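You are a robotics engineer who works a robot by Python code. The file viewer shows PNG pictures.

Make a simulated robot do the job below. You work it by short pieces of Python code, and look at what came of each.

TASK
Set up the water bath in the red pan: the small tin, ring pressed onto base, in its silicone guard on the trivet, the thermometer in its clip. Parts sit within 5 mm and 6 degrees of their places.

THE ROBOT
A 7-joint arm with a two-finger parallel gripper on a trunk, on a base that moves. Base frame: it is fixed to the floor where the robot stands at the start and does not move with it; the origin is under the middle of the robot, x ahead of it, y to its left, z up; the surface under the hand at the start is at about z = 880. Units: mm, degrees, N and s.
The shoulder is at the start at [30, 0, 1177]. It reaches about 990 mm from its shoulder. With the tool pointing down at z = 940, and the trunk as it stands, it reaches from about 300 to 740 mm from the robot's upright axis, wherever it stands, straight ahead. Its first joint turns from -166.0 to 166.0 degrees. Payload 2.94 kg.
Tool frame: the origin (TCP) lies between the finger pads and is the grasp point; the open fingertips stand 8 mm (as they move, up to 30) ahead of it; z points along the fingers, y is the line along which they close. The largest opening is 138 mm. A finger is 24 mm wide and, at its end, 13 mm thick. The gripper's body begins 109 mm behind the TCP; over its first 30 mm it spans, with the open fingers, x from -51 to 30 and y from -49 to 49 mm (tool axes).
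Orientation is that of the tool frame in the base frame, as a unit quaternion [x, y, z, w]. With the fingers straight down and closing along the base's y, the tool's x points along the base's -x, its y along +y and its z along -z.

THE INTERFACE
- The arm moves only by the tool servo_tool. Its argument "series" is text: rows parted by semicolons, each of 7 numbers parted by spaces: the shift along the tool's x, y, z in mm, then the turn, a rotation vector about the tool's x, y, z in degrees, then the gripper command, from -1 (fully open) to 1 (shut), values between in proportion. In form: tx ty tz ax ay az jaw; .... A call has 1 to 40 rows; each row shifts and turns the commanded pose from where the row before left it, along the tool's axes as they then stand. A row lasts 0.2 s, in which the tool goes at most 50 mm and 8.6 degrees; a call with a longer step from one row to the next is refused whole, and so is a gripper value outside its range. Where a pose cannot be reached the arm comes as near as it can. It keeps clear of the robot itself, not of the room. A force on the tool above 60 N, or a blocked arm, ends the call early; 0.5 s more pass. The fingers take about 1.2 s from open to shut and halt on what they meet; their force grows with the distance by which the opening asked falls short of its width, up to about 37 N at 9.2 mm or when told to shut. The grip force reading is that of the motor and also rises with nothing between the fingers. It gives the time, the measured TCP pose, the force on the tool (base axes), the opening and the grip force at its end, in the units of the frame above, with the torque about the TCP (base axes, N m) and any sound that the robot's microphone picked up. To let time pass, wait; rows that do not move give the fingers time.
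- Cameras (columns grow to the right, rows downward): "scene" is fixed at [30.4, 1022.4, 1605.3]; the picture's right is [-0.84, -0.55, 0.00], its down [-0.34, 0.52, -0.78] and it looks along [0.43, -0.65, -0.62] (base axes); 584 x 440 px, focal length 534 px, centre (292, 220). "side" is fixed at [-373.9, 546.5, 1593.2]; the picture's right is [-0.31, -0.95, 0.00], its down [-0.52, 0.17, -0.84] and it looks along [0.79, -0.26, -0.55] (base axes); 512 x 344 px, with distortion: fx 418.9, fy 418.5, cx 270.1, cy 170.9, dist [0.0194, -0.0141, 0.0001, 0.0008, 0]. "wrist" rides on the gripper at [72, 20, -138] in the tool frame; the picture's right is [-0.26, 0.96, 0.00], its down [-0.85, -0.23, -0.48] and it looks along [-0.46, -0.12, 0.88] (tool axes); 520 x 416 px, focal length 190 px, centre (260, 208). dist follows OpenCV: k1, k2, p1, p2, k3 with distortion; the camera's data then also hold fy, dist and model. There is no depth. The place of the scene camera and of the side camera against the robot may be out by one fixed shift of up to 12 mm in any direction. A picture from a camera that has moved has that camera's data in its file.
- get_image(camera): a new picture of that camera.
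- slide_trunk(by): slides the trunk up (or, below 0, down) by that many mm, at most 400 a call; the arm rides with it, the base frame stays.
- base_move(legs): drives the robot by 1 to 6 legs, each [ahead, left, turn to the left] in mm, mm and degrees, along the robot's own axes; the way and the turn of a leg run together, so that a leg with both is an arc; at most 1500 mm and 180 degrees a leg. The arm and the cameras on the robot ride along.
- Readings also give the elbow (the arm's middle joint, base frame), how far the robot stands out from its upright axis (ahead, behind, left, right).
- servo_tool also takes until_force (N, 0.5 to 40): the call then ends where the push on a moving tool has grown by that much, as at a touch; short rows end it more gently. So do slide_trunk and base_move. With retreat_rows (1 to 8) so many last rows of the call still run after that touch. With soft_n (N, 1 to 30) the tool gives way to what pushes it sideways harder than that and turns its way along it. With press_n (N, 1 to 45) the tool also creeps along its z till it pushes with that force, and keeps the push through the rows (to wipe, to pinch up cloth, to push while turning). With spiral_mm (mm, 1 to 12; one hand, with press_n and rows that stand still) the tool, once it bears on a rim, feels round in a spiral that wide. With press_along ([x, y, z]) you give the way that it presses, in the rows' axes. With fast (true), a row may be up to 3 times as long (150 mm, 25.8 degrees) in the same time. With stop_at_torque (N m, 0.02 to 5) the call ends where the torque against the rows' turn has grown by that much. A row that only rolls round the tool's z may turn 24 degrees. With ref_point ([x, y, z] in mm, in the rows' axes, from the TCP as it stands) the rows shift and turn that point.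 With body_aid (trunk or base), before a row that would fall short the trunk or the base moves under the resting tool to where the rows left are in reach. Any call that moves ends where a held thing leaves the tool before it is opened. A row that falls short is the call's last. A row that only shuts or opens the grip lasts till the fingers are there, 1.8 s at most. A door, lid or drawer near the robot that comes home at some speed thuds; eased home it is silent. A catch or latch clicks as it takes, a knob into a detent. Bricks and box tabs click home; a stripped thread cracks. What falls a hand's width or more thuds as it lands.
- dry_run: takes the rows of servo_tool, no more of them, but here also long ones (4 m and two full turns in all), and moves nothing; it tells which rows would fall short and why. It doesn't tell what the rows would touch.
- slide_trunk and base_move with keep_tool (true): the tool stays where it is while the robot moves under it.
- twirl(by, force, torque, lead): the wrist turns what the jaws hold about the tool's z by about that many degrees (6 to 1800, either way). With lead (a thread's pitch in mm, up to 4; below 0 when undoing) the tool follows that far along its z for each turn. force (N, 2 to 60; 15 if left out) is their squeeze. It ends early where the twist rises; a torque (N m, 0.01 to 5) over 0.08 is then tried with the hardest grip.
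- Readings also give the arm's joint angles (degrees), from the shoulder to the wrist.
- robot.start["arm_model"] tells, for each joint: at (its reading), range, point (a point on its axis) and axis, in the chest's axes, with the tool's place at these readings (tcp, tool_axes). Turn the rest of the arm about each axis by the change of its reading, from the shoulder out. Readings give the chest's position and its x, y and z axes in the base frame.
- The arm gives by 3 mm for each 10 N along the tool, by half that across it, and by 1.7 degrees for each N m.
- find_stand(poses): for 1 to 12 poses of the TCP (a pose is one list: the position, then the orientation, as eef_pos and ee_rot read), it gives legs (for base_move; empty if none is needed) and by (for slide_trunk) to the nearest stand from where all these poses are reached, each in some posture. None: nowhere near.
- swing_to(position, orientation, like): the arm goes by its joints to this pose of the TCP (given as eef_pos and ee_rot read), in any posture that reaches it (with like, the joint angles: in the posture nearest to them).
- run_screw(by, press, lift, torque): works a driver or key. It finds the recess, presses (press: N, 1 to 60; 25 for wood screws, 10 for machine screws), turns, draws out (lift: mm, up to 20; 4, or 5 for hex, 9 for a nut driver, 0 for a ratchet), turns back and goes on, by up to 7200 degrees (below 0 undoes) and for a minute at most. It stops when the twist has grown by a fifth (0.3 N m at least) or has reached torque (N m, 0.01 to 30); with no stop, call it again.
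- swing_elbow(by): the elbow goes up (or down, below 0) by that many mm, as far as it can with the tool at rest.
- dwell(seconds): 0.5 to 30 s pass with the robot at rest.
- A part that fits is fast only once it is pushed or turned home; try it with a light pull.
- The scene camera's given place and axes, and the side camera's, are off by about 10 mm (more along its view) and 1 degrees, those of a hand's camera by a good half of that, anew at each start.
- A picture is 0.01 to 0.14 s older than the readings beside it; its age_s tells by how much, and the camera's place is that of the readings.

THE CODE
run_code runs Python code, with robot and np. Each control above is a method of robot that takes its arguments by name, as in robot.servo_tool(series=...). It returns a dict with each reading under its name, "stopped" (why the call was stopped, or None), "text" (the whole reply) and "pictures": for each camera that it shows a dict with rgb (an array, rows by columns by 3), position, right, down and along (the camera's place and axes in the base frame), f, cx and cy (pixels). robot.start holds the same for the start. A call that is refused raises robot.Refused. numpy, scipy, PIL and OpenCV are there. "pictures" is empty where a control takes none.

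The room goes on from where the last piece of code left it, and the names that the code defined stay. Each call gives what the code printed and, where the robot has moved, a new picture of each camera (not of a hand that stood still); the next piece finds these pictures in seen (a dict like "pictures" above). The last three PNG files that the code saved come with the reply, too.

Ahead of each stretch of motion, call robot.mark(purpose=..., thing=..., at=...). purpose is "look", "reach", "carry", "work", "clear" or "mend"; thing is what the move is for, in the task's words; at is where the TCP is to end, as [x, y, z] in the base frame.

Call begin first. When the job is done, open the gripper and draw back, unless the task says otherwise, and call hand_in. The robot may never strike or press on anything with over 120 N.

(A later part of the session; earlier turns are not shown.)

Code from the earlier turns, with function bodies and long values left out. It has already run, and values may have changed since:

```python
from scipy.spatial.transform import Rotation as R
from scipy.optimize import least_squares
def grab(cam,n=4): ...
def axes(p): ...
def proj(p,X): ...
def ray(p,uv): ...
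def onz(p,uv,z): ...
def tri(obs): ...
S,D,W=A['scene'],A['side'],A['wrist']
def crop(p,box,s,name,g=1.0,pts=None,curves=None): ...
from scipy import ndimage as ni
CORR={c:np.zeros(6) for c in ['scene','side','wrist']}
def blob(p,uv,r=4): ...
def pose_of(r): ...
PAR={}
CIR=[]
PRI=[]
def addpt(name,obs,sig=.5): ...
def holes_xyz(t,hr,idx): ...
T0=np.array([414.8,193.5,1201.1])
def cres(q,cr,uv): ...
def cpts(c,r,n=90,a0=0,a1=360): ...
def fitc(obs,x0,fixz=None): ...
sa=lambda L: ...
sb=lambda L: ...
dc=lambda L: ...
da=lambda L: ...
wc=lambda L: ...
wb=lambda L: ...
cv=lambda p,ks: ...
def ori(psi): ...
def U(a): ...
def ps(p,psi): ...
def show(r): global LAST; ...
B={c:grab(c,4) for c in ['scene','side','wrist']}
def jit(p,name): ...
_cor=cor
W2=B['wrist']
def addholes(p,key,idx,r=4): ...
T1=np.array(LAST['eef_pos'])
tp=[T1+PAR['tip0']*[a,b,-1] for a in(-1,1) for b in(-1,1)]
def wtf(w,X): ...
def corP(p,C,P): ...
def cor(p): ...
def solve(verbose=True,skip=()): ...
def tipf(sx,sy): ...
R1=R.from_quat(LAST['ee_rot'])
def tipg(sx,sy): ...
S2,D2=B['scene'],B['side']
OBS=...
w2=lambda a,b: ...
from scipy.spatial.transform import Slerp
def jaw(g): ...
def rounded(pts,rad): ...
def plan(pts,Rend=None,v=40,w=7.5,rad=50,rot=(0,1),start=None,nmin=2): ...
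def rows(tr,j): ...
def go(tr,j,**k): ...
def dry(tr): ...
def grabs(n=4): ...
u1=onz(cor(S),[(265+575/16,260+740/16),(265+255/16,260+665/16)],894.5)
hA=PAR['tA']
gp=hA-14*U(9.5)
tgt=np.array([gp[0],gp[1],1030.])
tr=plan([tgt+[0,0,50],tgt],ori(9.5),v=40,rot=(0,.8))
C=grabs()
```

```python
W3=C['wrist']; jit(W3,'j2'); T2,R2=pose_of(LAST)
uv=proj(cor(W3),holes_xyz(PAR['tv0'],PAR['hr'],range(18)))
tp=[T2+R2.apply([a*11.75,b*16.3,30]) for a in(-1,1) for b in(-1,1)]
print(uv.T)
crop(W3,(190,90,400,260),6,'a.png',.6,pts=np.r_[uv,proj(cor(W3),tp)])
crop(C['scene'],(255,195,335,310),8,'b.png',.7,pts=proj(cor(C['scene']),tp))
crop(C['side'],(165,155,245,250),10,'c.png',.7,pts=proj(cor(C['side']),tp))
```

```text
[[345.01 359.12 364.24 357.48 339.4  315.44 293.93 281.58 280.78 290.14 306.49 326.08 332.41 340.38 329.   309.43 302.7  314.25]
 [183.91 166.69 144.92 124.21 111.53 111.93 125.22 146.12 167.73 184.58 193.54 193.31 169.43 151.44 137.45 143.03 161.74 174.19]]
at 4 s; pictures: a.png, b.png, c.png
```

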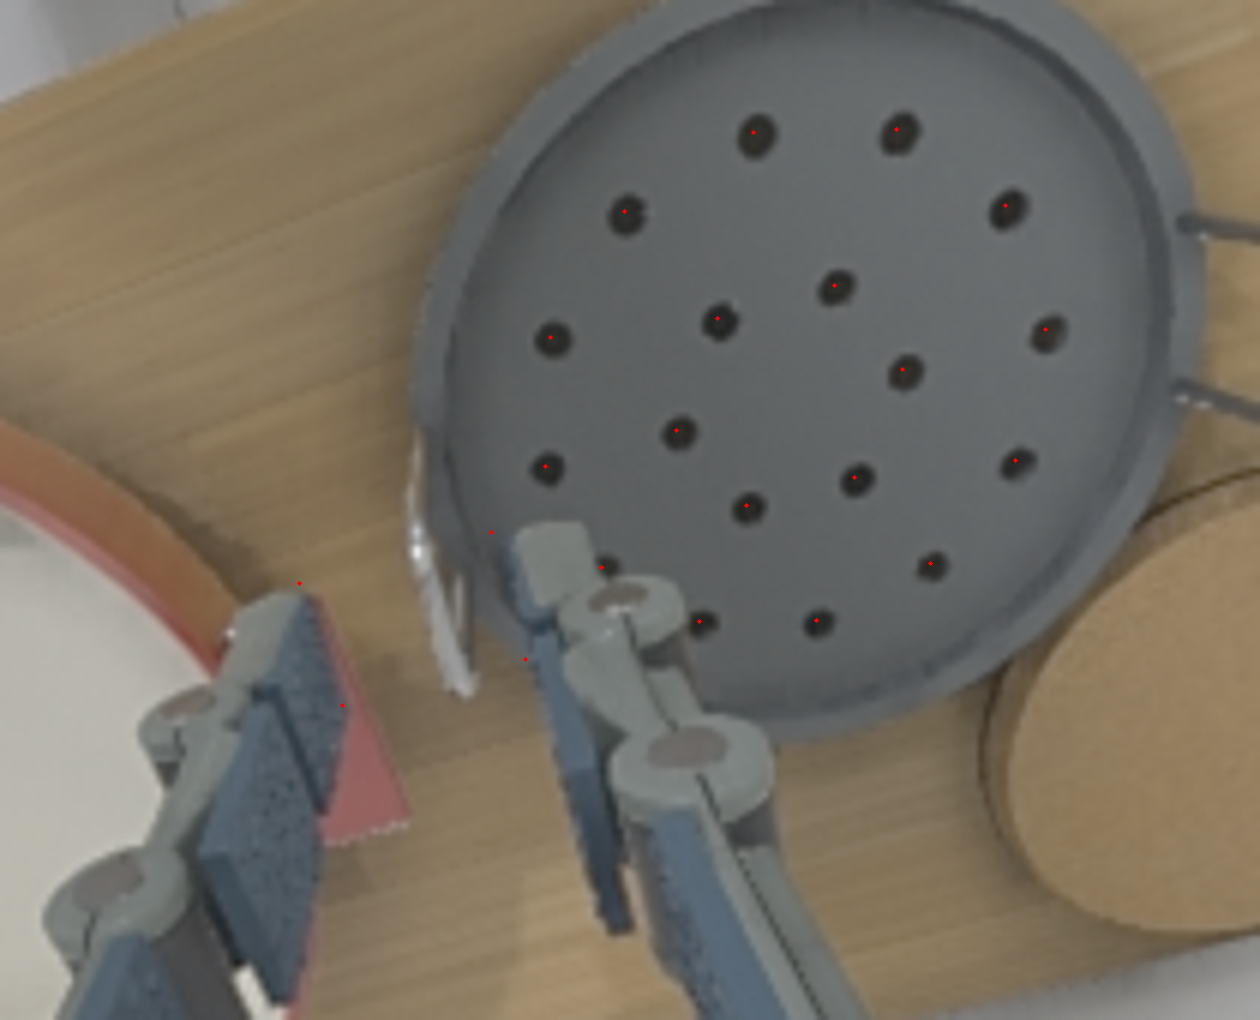

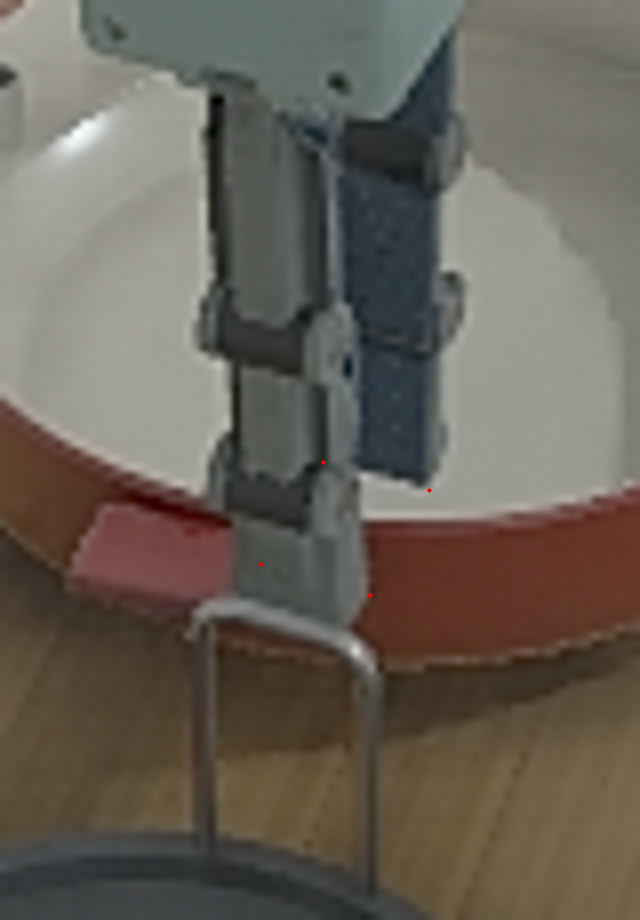

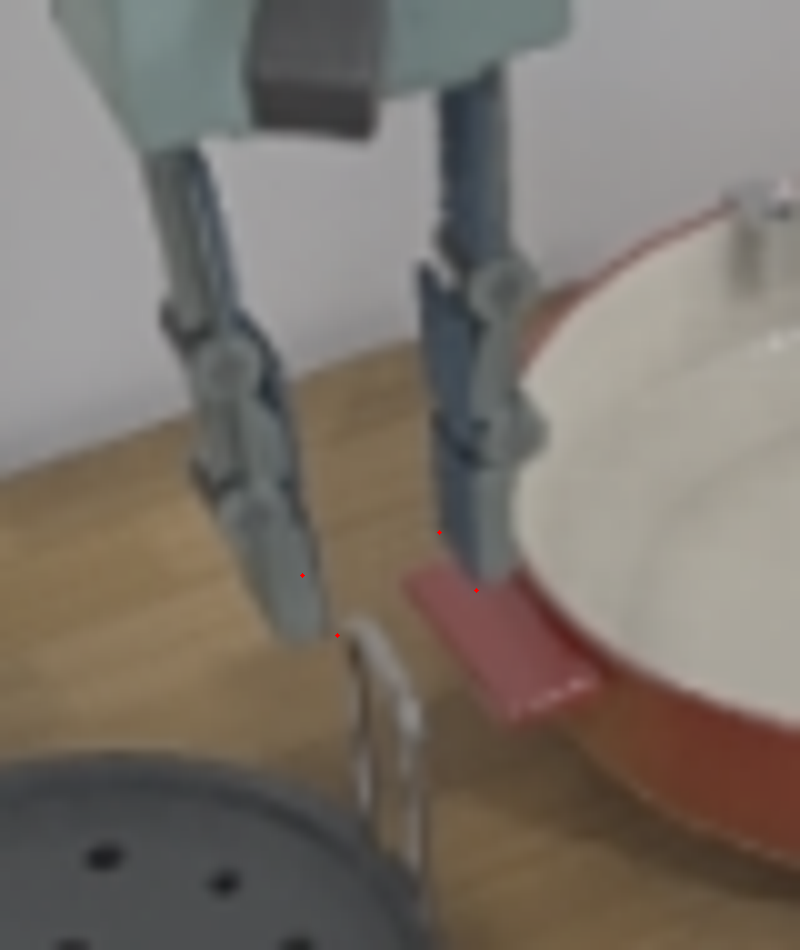

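```python
addholes(W3,'tv0',[0,1,2,3,4,5,6,7,8,11,12,13,14,15,16,17],6)
addpt('h1',[(W3,(190+412/6,90+825/6))])
PAR['tip2']=np.array([0,0,29.,16.3]); PRI.append(lambda P:(P['tip2']-[0,0,29,16.3])/[.3,2,2,.5])
def tiph(sx,sy): return lambda P:T2+R2.apply(P['tip2'][:3]+[sx*P['tip0'][0],sy*P['tip2'][3],0])
OBS+=[(W3,tiph(1,-1),np.array([[190+314/6,90+592/6]]),.6,'tip2'),(W3,tiph(-1,-1),np.array([[190+349/6,90+712/6]]),.6,'tip2'),(W3,tiph(1,1),np.array([[190+503/6,90+535/6]]),.6,'tip2'),
 (C['scene'],tiph(1,-1),np.array([[255+430/8,195+488/8]]),.5,'tip2'),(C['side'],tiph(1,-1),np.array([[165+474/10,155+590/10]]),.5,'tip2'),(C['side'],tiph(1,1),np.array([[165+334/10,155+638/10]]),.5,'tip2')]
solve()
```

```text
[[0.47 0.48 0.47 0.62 0.63 0.75 0.62 0.69 0.6  0.43 0.55 0.65 0.47 0.65 0.62 0.6 ]
 [0.62 0.67 0.83 0.82 0.86 0.85 0.75 0.59 0.54 0.68 0.69 0.75 0.59 0.73 0.56 0.61]]
scene [-1.23  2.53 12.57 -0.39  0.13  1.49] [3.21 2.48 3.26 0.15 0.21 0.12]
side [-10.44   2.71  -2.13  -0.01  -0.75   0.5 ] [3.45 3.3  3.42 0.19 0.21 0.12]
wrist [ 1.31  1.57 -5.14  0.34 -0.55  0.43] [0.57 0.64 1.26 0.12 0.14 0.15]
tv0 [371.41 574.76 888.32  39.51] [0.74 0.8  1.6  0.18]
hr [61.9  27.97] [0.25 0.14]
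thermo [520.57 -62.98 960.51] [2.66 3.66 2.82]
clip [557.19 345.58 952.91] [1.88 1.45 2.31]
tcorner [ 419.   -157.33  878.5 ] [2.38 3.77 3.28]
h1 [452.57 470.8  937.29] [1.04 0.76 1.84]
h2 [391.27 456.18 938.68] [1.04 0.96 2.28]
h3 [521.73 182.05 935.94] [2.09 1.83 2.62]
h4 [462.01 167.17 938.02] [1.91 1.79 2.54]
tA [385.77 484.1  966.85] [1.48 1.43 2.25]
tB [357.44 663.48 965.07] [2.86 2.16 3.99]
tip0 [11.76 69.3   8.1 ] [0.19 0.39 0.9 ]
j0 [-0.03 -0.05 -0.03  0.02  0.   -0.  ] [0.38 0.38 0.38 0.06 0.05 0.06]
j1 [ 0.32  0.32  0.06 -0.04  0.    0.02] [0.38 0.38 0.36 0.05 0.05 0.05]
wo [-0.41  1.84  0.12] [1.08 1.3  0.1 ]
j2 [-0.27 -0.25 -0.05  0.02 -0.01 -0.01] [0.38 0.38 0.38 0.06 0.05 0.05]
tip2 [-0.06  1.13 28.99 16.4 ] [0.28 0.56 1.22 0.3 ]
[('sc', 'holes0', 0.07), ('si', 'holes0', 0.08), ('wr', 'holes0', 0.07), ('sc', 'thermo', 0.09), ('si', 'thermo', 0.07), ('sc', 'clip', 0.11), ('si', 'clip', 0.26), ('sc', 'tcorner', 0.16), ('si', 'tcorner', 0.06), ('wr', 'tcorner', 0.2), ('sc', 'h1', 0.18), ('si', 'h1', 0.39), ('wr', 'h1', 0.12), ('si', 'h2', 0.13), ('wr', 'h2', 0.15), ('sc', 'h3', 0.25), ('si', 'h3', 0.23), ('wr', 'h3', 0.15), ('sc', 'h4', 0.32), ('si', 'h4', 0.25), ('wr', 'h4', 0.32), ('sc', 'tA', 0.08), ('si', 'tA', 0.47), ('wr', 'tA', 0.35), ('sc', 'tB', 0.21), ('si', 'tB', 0.31), ('wr', 'tv0', 0.07), ('sc', 'tip', 0.05), ('sc', 'tip', 0.21), ('si', 'tip', 0.14), ('si', 'tip', 0.15), ('si', 'tip', 0.12), ('wr', 'tip', 0.15), ('wr', 'tip', 0.2), ('wr', 'tip', 0.07), ('wr', 'tip', 0.27), ('sc', 'tip', 0.16), ('sc', 'tip', 0.13), ('si', 'tip', 0.22), ('si', 'tip', 0.12), ('si', 'tip', 0.01), ('wr', 'thermo', 0.13), ('wr', 'clip', 0.13), ('wr', 'tcorner', 0.16), ('wr', 'h1', 0.26), ('wr', 'h2', 0.13), ('wr', 'tv0', 0.06), ('wr', 'h1', 0.37), ('wr', 'tip2', 0.78),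 ('wr', 'tip2', 0.34), ('wr', 'tip2', 0.23), ('sc', 'tip2', 0.17), ('si', 'tip2', 0.14), ('si', 'tip2', 0.33)]
at 4 s; pictures: none, as the robot has not moved
```

```python
robot.mark(purpose='reach',thing='trivet',at=[372.3,481.6,970.0])
tr=plan([[372.3,481.6,970.0]],ori(9.5),v=22); n=len(tr)-1; tr+= [tr[-1]]
r=go(tr,[jaw(22)]*n+[1])
E=grabs()
crop(E['wrist'],(190,70,460,290),5,'a.png',.6,pts=proj(cor(E['wrist']),holes_xyz(PAR['tv0'],PAR['hr'],range(18))))
crop(E['side'],(115,165,245,295),8,'c.png',.7)
```

```text
t: 6.2
eef_pos: [372.6, 481.8, 970.9]
ee_rot: [-0.083, 0.997, 0.003, -0.001]
ft_force: [0.8, 1.3, 1.7]
ft_torque: [0.28, 0.07, -0.05]
finger_gap: 4.8
finger_force: 35.5
joint angles: [-5.5, 34.6, 37.6, 107.7, -27.7, 47.1, 47.9]
elbow: [209.1, 254.4, 1456.5]
joints allow a turn about the tool's z of: [200.0, -250.0]
trunk travel left (down, up): [-397.0, 57.0]
robot x, y, heading: [-46.9, 214.9, 0.0]
stands out: [468.0, 283.0, 321.0, 283.0]
chest position: [-42.9, 213.0, 1177.0]
chest axes: [[1.0, -0.0031, 0.0], [0.0031, 1.0, 0.0001], [0.0, -0.0001, 1.0]]
stopped None err [0.3 0.2 0.9] [0.33 0.14 0.02]
at 6 s; pictures: scene, wrist, side, a.png, c.png
```

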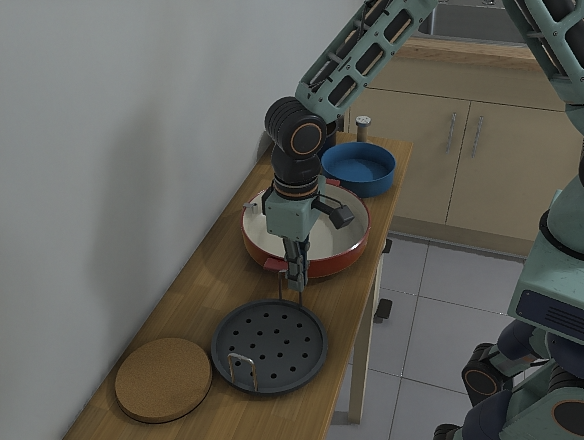

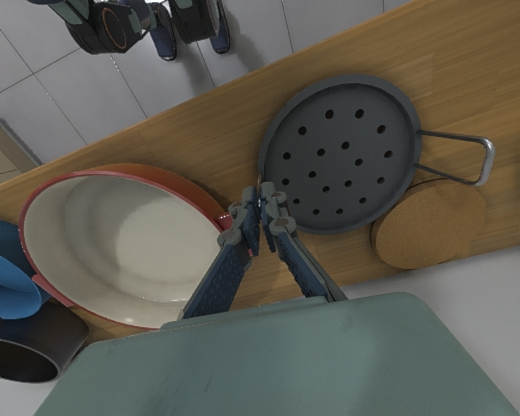

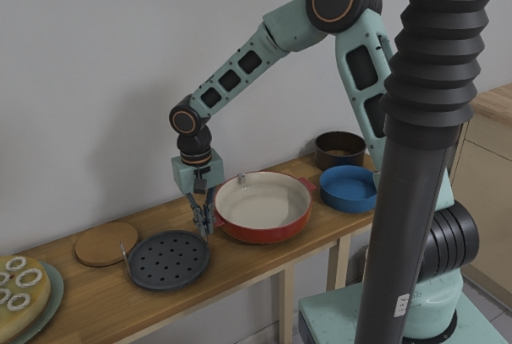

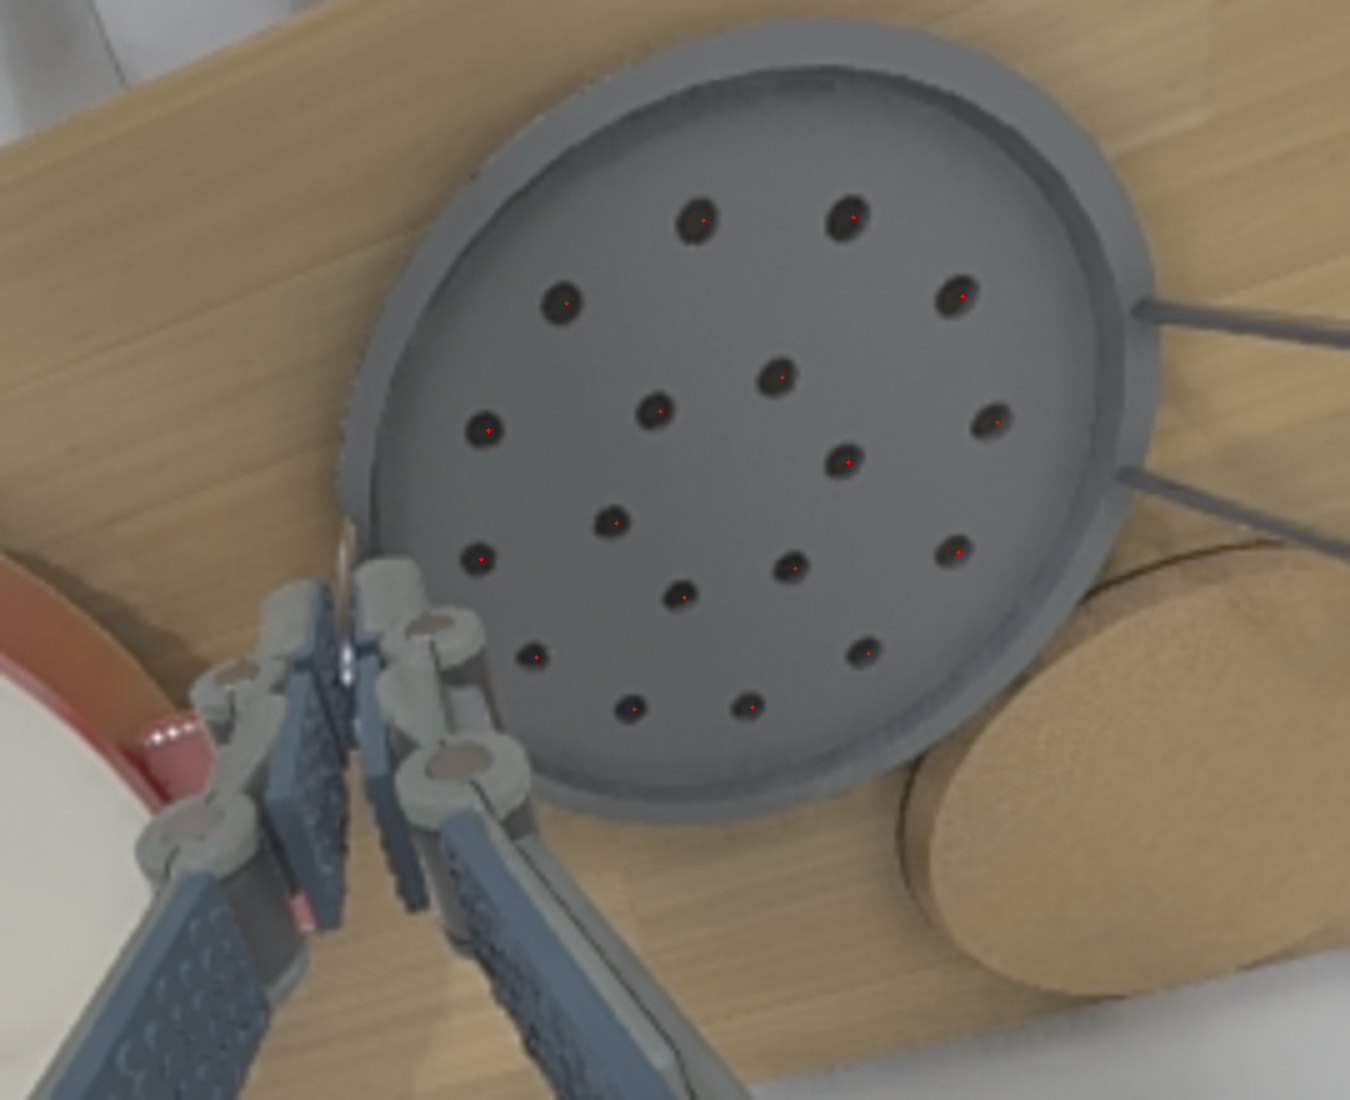

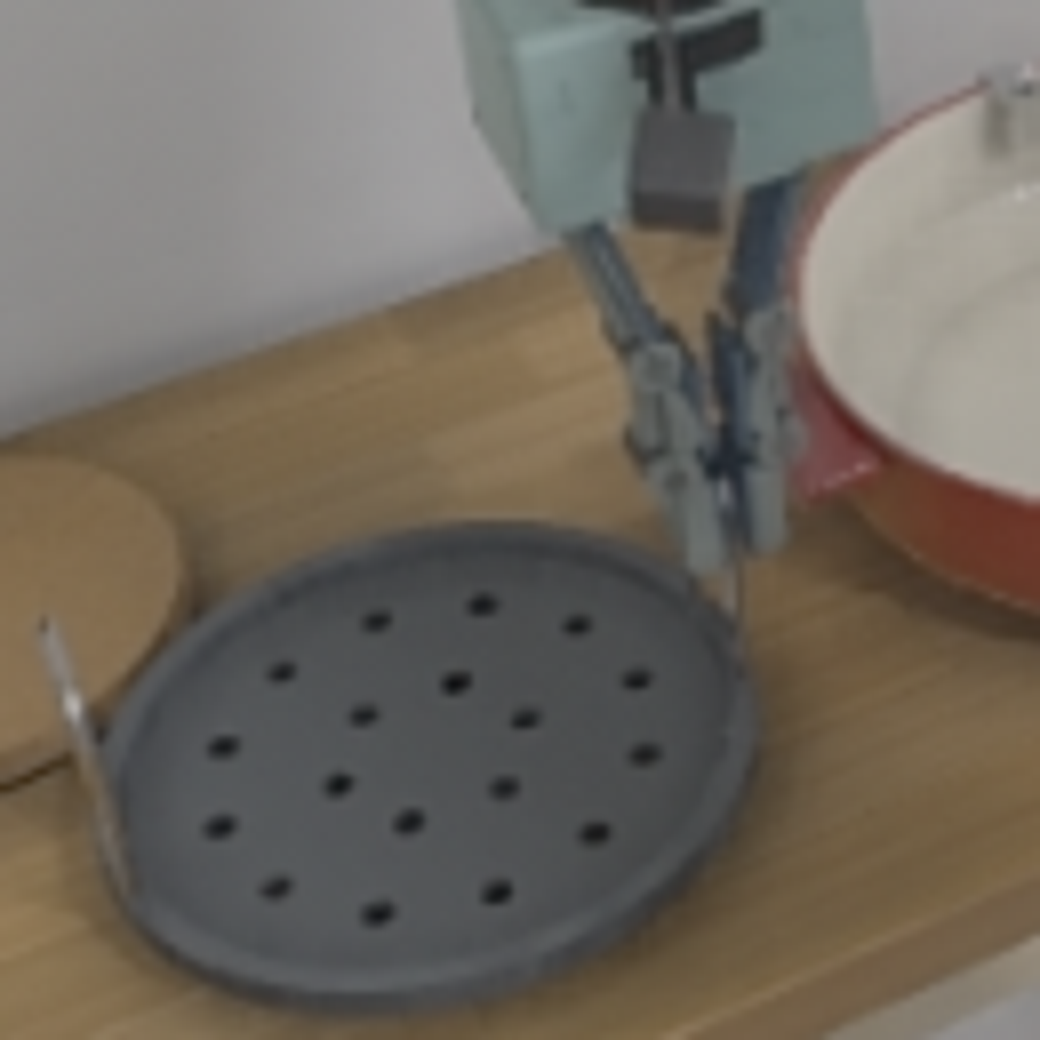

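```python
robot.mark(purpose='carry',thing='trivet',at=[464,228,974])
tr=plan([[372.5,481.6,1070.0]],ori(10.5),v=25)
r=go(tr,1)
F=grabs()
def tvpose(views,x0,r=4):
    H=holes_xyz([0,0,0,0],PAR['hr'],range(18))
    def X(x): return (R.from_rotvec(np.radians([x[3],x[4],0]))*R.from_euler('z',x[5],degrees=True)).apply(H)+x[:3]
    ob=[]
    for p,idx,r in views:
        q=cor(p); uv=proj(q,X(np.array(x0,float))[idx]); ob.append((q,idx,np.array([blob(p,u,r) for u in uv])))
    s=least_squares(lambda x:np.concatenate([(proj(q,X(x)[i])-h).ravel() for q,i,h in ob]),x0,loss='soft_l1',f_scale=.3)
    return s.x,np.sqrt(np.mean(s.fun**2))
IW=[0,1,2,3,4,5,6,7,8,10,11,12,13,14,15,16,17]
print(tvpose([(E['wrist'],IW,6)],[371.4,574.7,888.3,0,0,39.5]))
print(tvpose([(F['wrist'],IW,8)],[369.8,573,986,-1,0,40.5]))
```

```text
t: 8.0
eef_pos: [372.8, 481.1, 1070.4]
ee_rot: [-0.093, 0.996, -0.005, -0.002]
ft_force: [-0.1, -0.6, -1.8]
ft_torque: [-0.12, 0.02, 0.01]
finger_gap: 4.8
finger_force: 35.3
joint angles: [-1.2, 26.2, 43.6, 102.1, -20.9, 60.5, 41.7]
elbow: [165.9, 237.9, 1490.0]
joints allow a turn about the tool's z of: [150.0, -250.0]
trunk travel left (down, up): [-397.0, 57.0]
robot x, y, heading: [-46.9, 214.9, 0.0]
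stands out: [468.0, 283.0, 324.0, 283.0]
chest position: [-42.7, 213.0, 1177.1]
chest axes: [[1.0, -0.003, -0.0001], [0.003, 1.0, 0.0001], [0.0001, -0.0001, 1.0]]
stopped None err [ 0.3 -0.5  0.4] [-0.59  0.18  0.17]
(array([371.58, 574.09, 887.31,  -0.03,  -0.18,  39.6 ]), np.float64(0.06566936609194429))
(array([369.29, 568.25, 997.12,  -5.21,  -2.87,  39.6 ]), np.float64(2.5372847702577457))
at 8 s; pictures: scene, wrist, side
```

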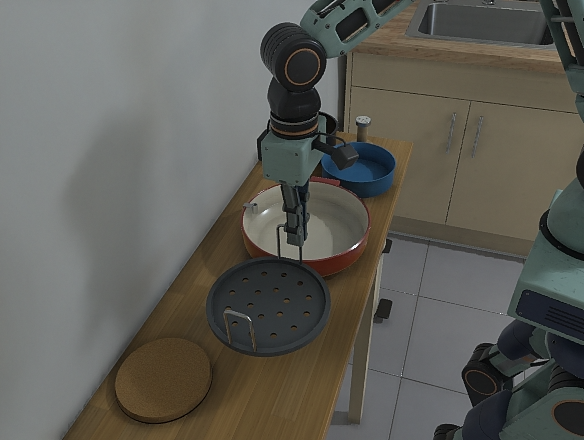

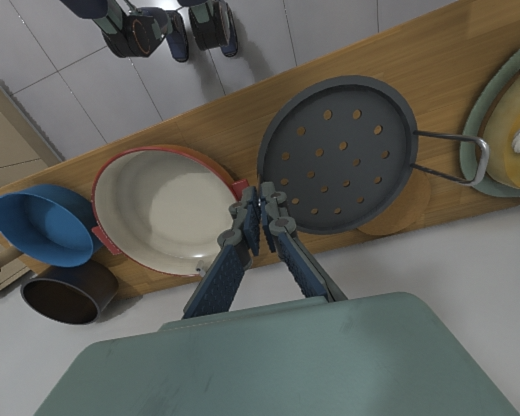

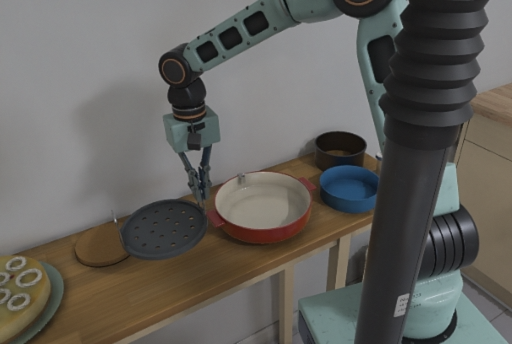

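```python
def blob(p,uv,r=4):
    a=p['f32']; u,v=uv
    for it in range(3):
        x0,y0=int(u),int(v); ys,xs=np.mgrid[y0-r:y0+r+1,x0-r:x0+r+1]; w=a[ys,xs]; bg=np.median(w.reshape(-1,3),0); d=np.linalg.norm(w-bg,axis=2); w=np.clip(d-.25*d.max(),0,.5*d.max())
        u,v=(w*(xs+.5)).sum()/w.sum(),(w*(ys+.5)).sum()/w.sum()
    return np.array([u,v])
x,e=tvpose([(F['wrist'],[0,1,2,3,4,5,6,7,11,12,13,14,15,16,17],7)],[369.8,571,984,-2,0,40.5]); print(x,e)
x,e=tvpose([(F['wrist'],[0,1,2,3,4,5,6,7,11,12,13,14,15,16,17],6),(F['scene'],[0,3,4,5,6,7,8,9,10,11,12,13,14,15,16,17],5),(F['side'],list(range(18)),3)],x); print(x,e); TVx=x
def edges(p,c,r,angs,L=2.5,ch=None,sign=0,thr=4,n=None):
    # edge points near a circle; sign>0: brighter outward
    q=cor(p); a=np.radians(np.array(angs,float)); e=np.c_[np.cos(a),np.sin(a),0*a]
    if n is not None: e=R.align_vectors([n],[[0,0,1]])[0].apply(e); nn=np.array(n)
    else: nn=np.array([0,0,1.])
    X=np.array(c)+r*e; u=proj(q,X); t=proj(q,X+np.cross(nn,e)*.1)-u; t/=np.linalg.norm(t,axis=1)[:,None]; m=np.c_[t[:,1],-t[:,0]]
    m*=np.sign(((proj(q,X+e)-u)*m).sum(1))[:,None]
    g=p['f32']@(np.ones(3)/3 if ch is None else np.array(ch,float)); s=np.arange(-L-.5,L+.51,.1); out=[]; gs=ni.spline_filter(g)
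    for ui,mi in zip(u,m):
        if not(3<ui[0]<g.shape[1]-3 and 3<ui[1]<g.shape[0]-3): continue
        pp=ui+s[:,None]*mi; v=ni.map_coordinates(gs,[pp[:,1]-.5,pp[:,0]-.5],order=3,prefilter=False); d=v[10:]-v[:-10]
        d=np.abs(d) if sign==0 else d*sign; k=d.argmax()
        if d[k]>thr and 0<k<len(d)-1: out.append(pp[k+5])
    return np.array(out).reshape(-1,2)
def autoc(views,x0,fixz=None,fixr=None,it=2,**k):
    x=np.array(x0,float)
    for i in range(it):
        ob=[(p,edges(p,x[:3],x[3],a,**k)) for p,a in views]; ob=[(p,cor(p),u) for p,u in ob if len(u)]
        def full(y):
            y=y.copy()
            if fixz is not None:y[2]=fixz
            if fixr is not None:y[3]=fixr
            return y
        s=least_squares(lambda y:np.concatenate([cres(q,(full(y)[:3],full(y)[3]),u) for p,q,u in ob]+[1e-4*(y-x0)]),x,loss='cauchy',f_scale=.3); x=full(s.x)
    print(x,[(p['cam'][:2],len(u),round(float(np.median(np.abs(cres(q,(x[:3],x[3]),u)))),2)) for p,q,u in ob]); return x,ob
al=np.arange(0,360,5)
for vs in([W,W2,W3,E['wrist'],F['wrist']],[S,D,W,W2,W3,E['wrist'],F['wrist']]):
    PAN,ob=autoc([(p,al) for p in vs],[456,319.5,944.5,122],ch=[0,1,0],sign=-1,thr=8)
for p in [S,D,W,W2,W3,F['wrist']]: autoc([(p,al)],PAN,fixz=PAN[2],ch=[0,1,0],sign=-1,thr=8)
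```

```text
[371.35 570.89 983.83  -1.99  -0.92  40.52] 0.20882542683375213
[371.11 570.52 984.83  -1.77  -0.09  40.64] 0.4996131031406673
[456.87 319.42 943.11 122.35] [('wr', 69, 0.1), ('wr', 69, 0.1), ('wr', 57, 0.2), ('wr', 53, 0.48), ('wr', 61, 0.59)]
[456.72 319.41 943.14 122.22] [('sc', 70, 0.19), ('si', 71, 0.1), ('wr', 69, 0.1), ('wr', 69, 0.1), ('wr', 55, 0.2), ('wr', 53, 0.48), ('wr', 62, 0.61)]
[456.78 319.09 943.14 122.07] [('sc', 70, 0.17)]
[456.11 319.6  943.14 122.08] [('si', 71, 0.1)]
[456.83 319.57 943.14 122.29] [('wr', 69, 0.09)]
[456.94 319.37 943.14 122.22] [('wr', 69, 0.08)]
[457.1  319.5  943.14 122.66] [('wr', 57, 0.09)]
[458.11 318.76 943.14 122.63] [('wr', 61, 0.11)]
at 8 s; pictures: none, as the robot has not moved
```

```python
PC=np.array([456.9,319.4,0])
Tt,Rt=pose_of(LAST)
Ro=R.from_rotvec(np.radians([-1.9,-.4,0]))*R.from_euler('z',40.6,degrees=True); po=np.array([371.2,570.7,984.3])
dR=R.from_euler('z',43.7,degrees=True)*Ro.inv(); Rg=dR*Rt; off=dR.apply(Tt-po)
aw=-10*U(14)
pts=[PC+aw+[0,0,1000]+off,PC+aw+[0,0,926]+off,PC+[0,0,906]+off]; print(pts)
tr=plan(pts,Rg,v=32,rad=[28,10],rot=(0,.6)); print(len(tr)); dry(tr)
robot.mark(purpose='carry',thing='trivet',at=[float(a) for a in PC+[0,0,893]+off])
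r=go(tr,1)
H=grabs()
x,e=tvpose([(H['wrist'],[0,1,2,3,4,5,6,7,11,12,13,14,15,16,17],6)],[*PC[:2],906,0,0,43.7]); print(x,e)
_=autoc([(H['wrist'],al)],PAN,fixr=122.25,ch=[0,1,0],sign=-1,thr=8)
crop(H['wrist'],(190,30,500,290),4,'a.png',.7,curves=[proj(cor(H['wrist']),cpts(PAN[:3],PAN[3]))])
```

```text
[array([ 454.38,  224.83, 1083.07]), array([ 454.38,  224.83, 1009.07]), array([464.08, 227.25, 989.07])]
15
every row is in reach
t: 11.2
eef_pos: [461.4, 227.1, 986.5]
ee_rot: [-0.117, 0.993, 0.012, -0.002]
ft_force: [-0.1, 0.5, -1.2]
ft_torque: [-0.14, -0.02, 0.0]
finger_gap: 4.8
finger_force: 35.3
joint angles: [26.0, 32.8, 34.9, 105.6, -22.4, 49.0, 6.0]
elbow: [192.0, 132.8, 1463.8]
joints allow a turn about the tool's z of: [230.0, -210.0]
trunk travel left (down, up): [-397.0, 57.0]
robot x, y, heading: [-46.9, 214.9, 0.0]
stands out: [560.0, 283.0, 283.0, 283.0]
chest position: [-42.7, 213.1, 1177.0]
chest axes: [[1.0, -0.003, -0.0002], [0.003, 1.0, 0.0], [0.0002, 0.0, 1.0]]
stopped None err [-2.68 -0.15 -2.57] [ 0.06 -0.25 -0.34]
[456.53 320.12 903.07  -0.12  -0.31  42.94] 0.07108678858821828
[457.89 319.   943.14 122.25] [('wr', 64, 0.11)]
at 11 s; pictures: scene, wrist, side, a.png
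```

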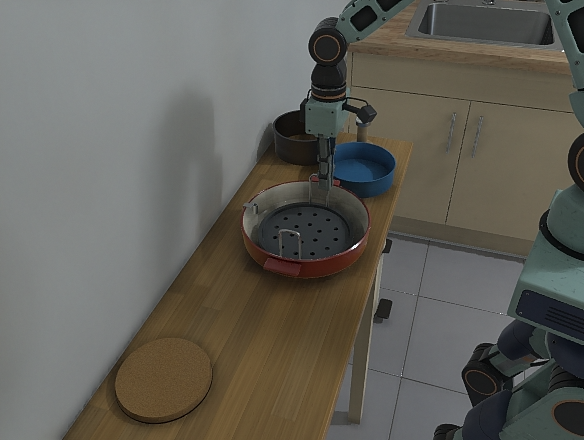

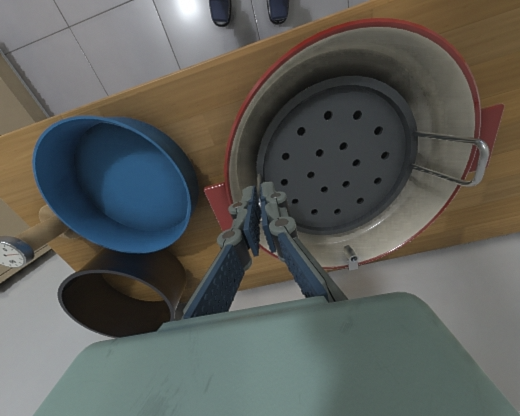

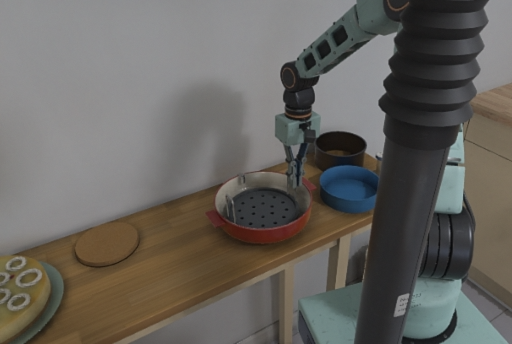

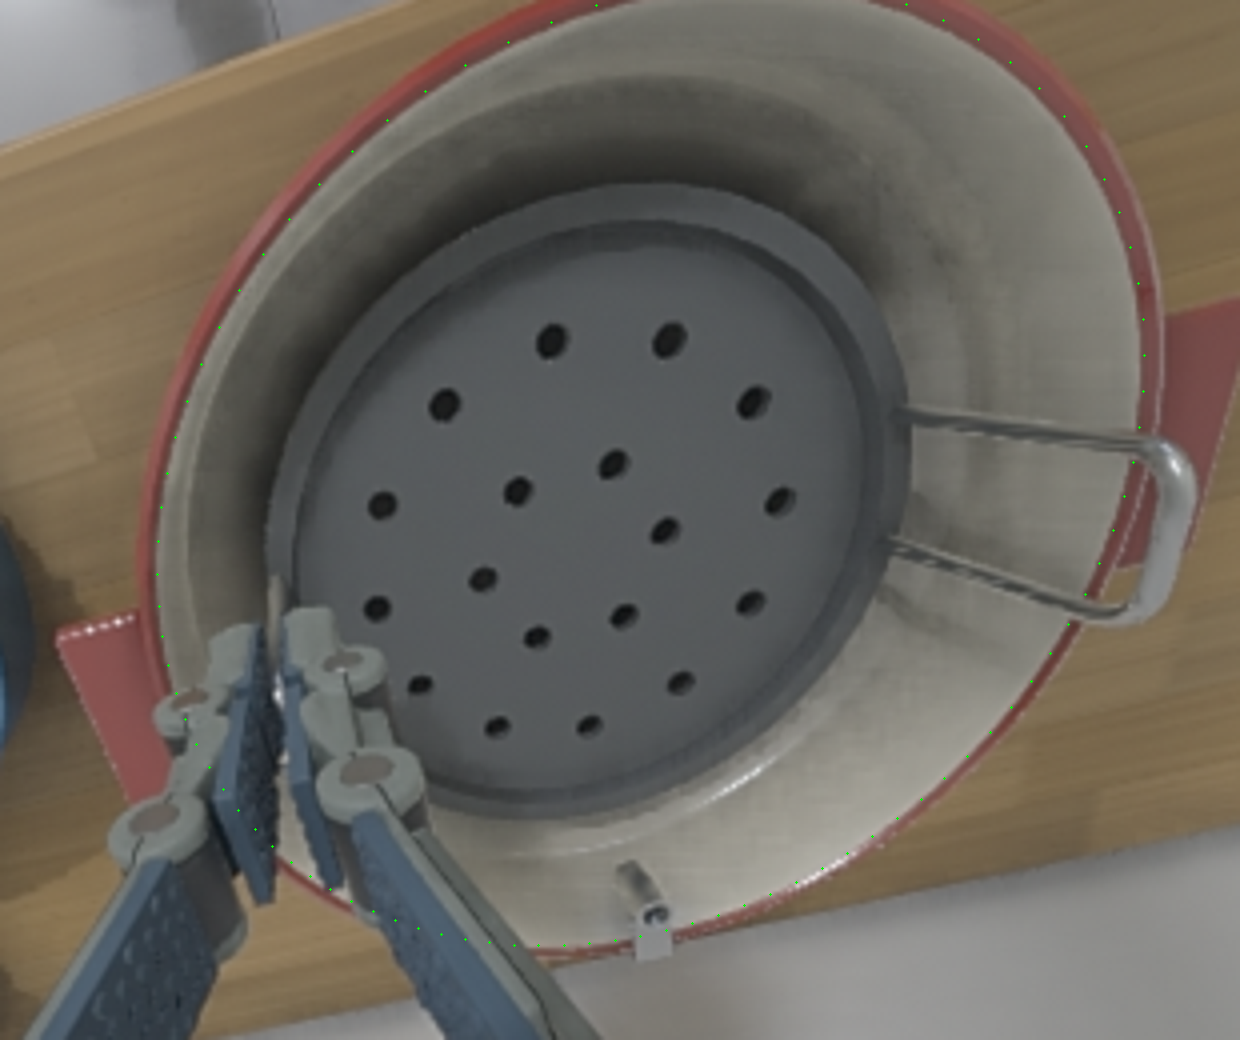

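```python
p,q=pose_of(LAST)
tr=[(p,q)]+[(p+np.array([1.3*min(1,k/2),-1.0*min(1,k/2),-z]),q) for k,z in enumerate([3,6,8.5,10.5,12,13.5,15,16.5],1)]
r=go(tr,1,until_force=3)
H2=grabs()
x,e=tvpose([(H2['wrist'],[0,1,2,3,4,5,6,7,11,12,13,14,15,16,17],6)],[457.7,319.2,r['eef_pos'][2]-83.4,0,0,43]); print(x,e)
_=autoc([(H2['wrist'],al)],PAN,fixr=122.25,ch=[0,1,0],sign=-1,thr=8)
```

```text
t: 13.2
eef_pos: [462.7, 227.2, 974.1]
ee_rot: [-0.116, 0.993, 0.014, -0.003]
ft_force: [-0.4, -1.4, 0.8]
ft_torque: [-0.05, 0.1, 0.07]
finger_gap: 4.8
finger_force: 35.6
joint angles: [26.5, 34.7, 35.5, 105.5, -24.2, 48.0, 7.1]
elbow: [200.6, 126.3, 1457.0]
joints allow a turn about the tool's z of: [230.0, -210.0]
trunk travel left (down, up): [-398.0, 56.0]
robot x, y, heading: [-46.9, 214.9, 0.0]
stands out: [561.0, 283.0, 283.0, 283.0]
chest position: [-42.6, 212.7, 1177.2]
chest axes: [[1.0, -0.003, 0.0], [0.003, 1.0, 0.0], [0.0, 0.0, 1.0]]
stopped in row 8: the force on the tool changed by as much as was asked; the commanded pose now lies on the row's line, as far along as the tool got
stopped stopped in row 8: the force on the tool changed by as much as was asked; the commanded pose now lies on the row's line, as far along as the tool got err [0.  1.1 4.1] [ 0.21  0.14 -0.11]
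[458.07 319.96 891.57   0.62  -0.34  43.13] 0.24592535216693573
[458.29 318.64 942.47 122.25] [('wr', 65, 0.18)]
at 13 s; pictures: scene, wrist, side
```

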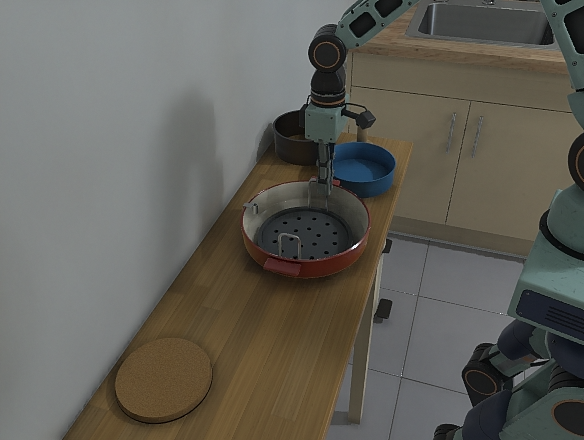

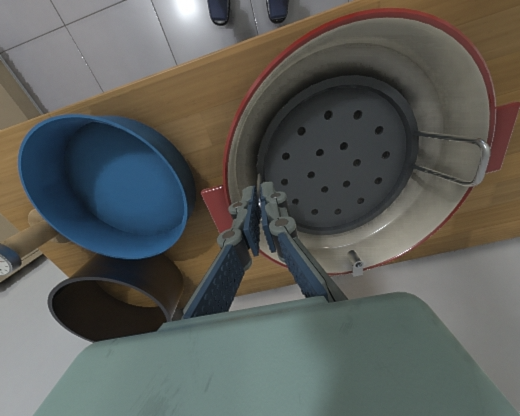

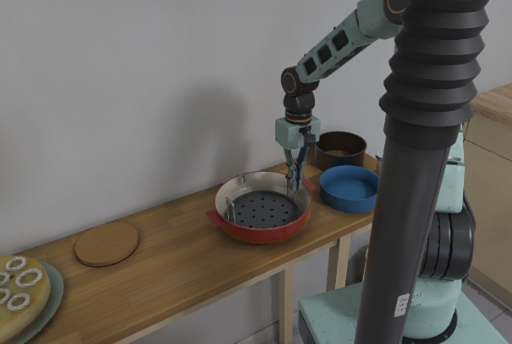

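```python
Hw=H['wrist']
GU,ob=autoc([(p,al) for p in [W,Hw,H2['wrist']]],[470.5,62,927,85.5],ch=[-1,0,1],sign=-1,thr=8)
RI,ob=autoc([(p,al) for p in [S,D,W,W3,F['wrist'],Hw]],[641,11.5,948,75.5],sign=1,thr=3,L=2)
RO,ob=autoc([(p,al) for p in [S,D,W,W3,F['wrist'],Hw]],[641,11.5,948,80.5],sign=0,thr=3,L=1.2)
cs=[GU,RI,RO]
crop(Hw,(0,100,230,350),5,'a.png',.55,curves=[proj(cor(Hw),cpts(c[:3],c[3],60)) for c in cs])
crop(F['wrist'],(0,170,150,340),7,'b.png',.5)
```

```text
[470.93  60.02 925.49  85.66] [('wr', 68, 0.2), ('wr', 71, 0.11), ('wr', 71, 0.3)]
[643.92   8.5  948.89  76.85] [('sc', 71, 0.41), ('si', 68, 0.33), ('wr', 61, 0.46), ('wr', 67, 0.42), ('wr', 70, 0.25), ('wr', 59, 0.47)]
[641.72  10.33 948.68  80.23] [('sc', 49, 0.46), ('si', 58, 0.49), ('wr', 70, 0.14), ('wr', 60, 0.26), ('wr', 67, 0.17), ('wr', 64, 0.3)]
at 13 s; pictures: a.png, b.png
```

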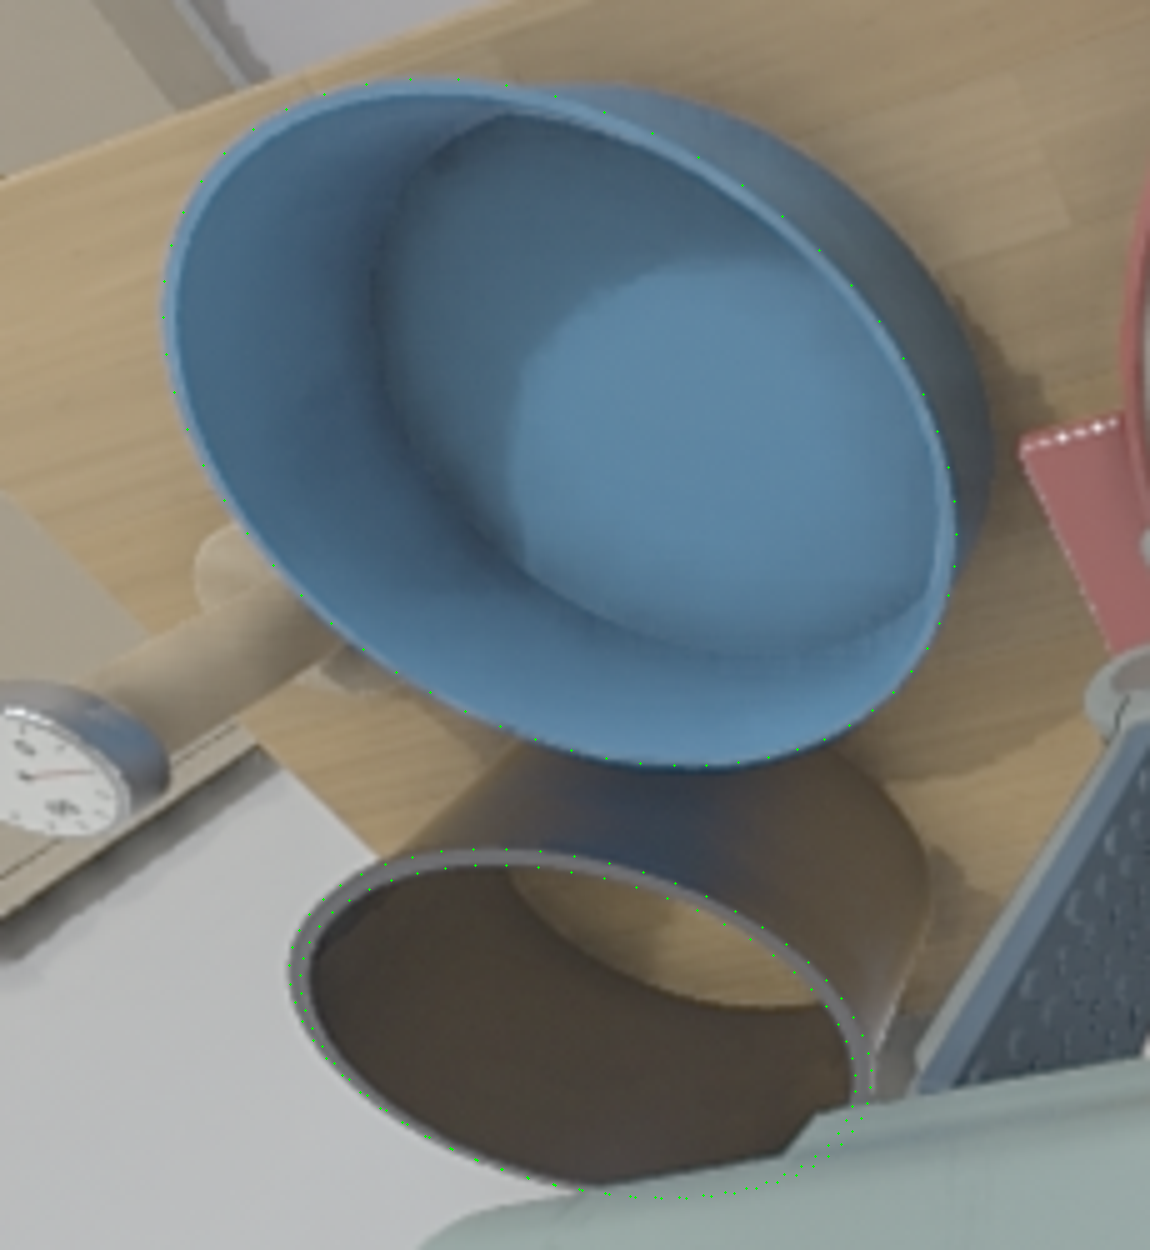

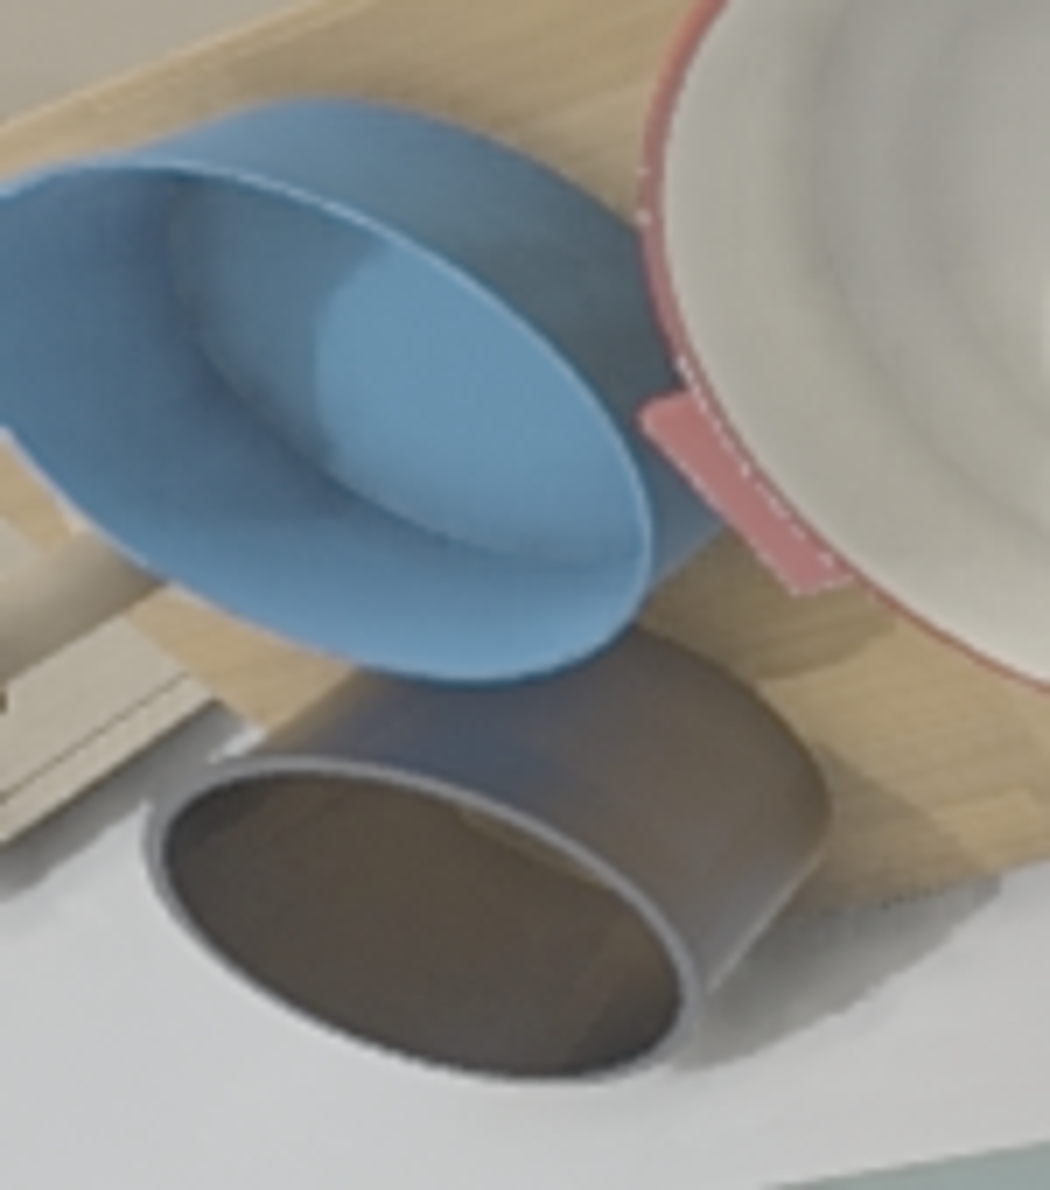

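```python
def sync(load=True):
    global CMD
    p,q=pose_of(LAST)
    if load:
        q=R.from_rotvec(np.radians(-1.7*np.array(LAST['ft_torque'])))*q; p=p-np.array(LAST['ft_force'])*[.15,.15,.3]
    CMD=(p,q); return CMD
_go=go
def go(tr,j,**k):
    global CMD
    r=_go(tr,j,**k); CMD=tr[-1]
    if r['stopped'] or 'press_n' in k: CMD=(np.array(r['eef_pos'])-np.array(r['ft_force'])*[.15,.15,.3],tr[-1][1])
    return r
def fl(a): return [float(x) for x in a]
sync(); p,q=CMD
GC=np.array([471,60.5,0]); gg=GC+83*U(150)
robot.mark(purpose='clear',thing='trivet',at=fl(p))
go([CMD,CMD],jaw(24))
robot.mark(purpose='reach',thing='silicone guard',at=fl(gg+[0,0,930]))
tr=plan([[p[0],p[1],1032],gg+[0,0,1025],gg+[0,0,975]],ori(60),v=34,w=8.4,rad=[22,45],rot=(.17,.97),start=CMD); print(len(tr))
r=go(tr,jaw(28))
K=grabs()
Kw=K['wrist']
g2,ob=autoc([(Kw,al)],GU,ch=[-1,0,1],sign=-1,thr=8,fixr=85.6)
crop(Kw,(90,100,330,330),5,'a.png',.6,curves=[proj(cor(Kw),cpts(GU[:3],GU[3],60))])
print(tvpose([(K['scene'],[0,3,4,5,6,7,8,9,10,11,12,14,15,16,17],3),(K['side'],[0,1,2,3,7,8,9,10,11,12,13,14,15,16,17],3)],[457.5,319.8,891,0,0,43]))
```

```text
t: 14.0
eef_pos: [462.7, 227.3, 974.0]
ee_rot: [-0.116, 0.993, 0.014, -0.003]
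ft_force: [1.0, -0.2, 0.0]
mean force: [-0.1, -0.05, 0.14]
ft_torque: [0.02, -0.03, 0.03]
finger_gap: 23.7
finger_force: 0.1
joint angles: [26.5, 34.7, 35.5, 105.5, -24.2, 48.0, 7.1]
elbow: [200.6, 126.3, 1457.0]
joints allow a turn about the tool's z of: [230.0, -210.0]
trunk travel left (down, up): [-398.0, 56.0]
robot x, y, heading: [-46.9, 214.9, 0.0]
stands out: [561.0, 283.0, 283.0, 283.0]
chest position: [-42.6, 212.7, 1177.3]
chest axes: [[1.0, -0.003, 0.0], [0.003, 1.0, 0.0], [0.0, 0.0, 1.0]]
stopped None err [-0.06 -0.11  0.14] [-0.09  0.17  0.12]
11
t: 16.4
eef_pos: [400.9, 101.6, 975.7]
ee_rot: [-0.504, 0.864, -0.001, 0.001]
ft_force: [-0.2, -0.2, -0.5]
ft_torque: [-0.02, -0.01, -0.02]
finger_gap: 28.1
finger_force: 0.1
joint angles: [51.8, 30.9, 44.9, 116.1, -30.9, 45.1, -49.2]
elbow: [132.9, 63.6, 1474.9]
joints allow a turn about the tool's z of: [300.0, -150.0]
trunk travel left (down, up): [-398.0, 56.0]
robot x, y, heading: [-47.0, 214.9, 0.0]
stands out: [500.0, 283.0, 283.0, 283.0]
chest position: [-42.6, 212.7, 1176.9]
chest axes: [[1.0, -0.003, -0.0001], [0.003, 1.0, 0.0001], [0.0001, -0.0001, 1.0]]
stopped None err [ 1.78 -0.4   0.7 ] [-0.04 -0.16  0.51]
[469.49  60.36 925.2   85.6 ] [('wr', 56, 0.1)]
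(array([456.78, 320.61, 892.7 ,  -0.01,  -0.09,  43.13]), np.float64(0.3976979943946491))
at 16 s; pictures: scene, wrist, side, a.png
```

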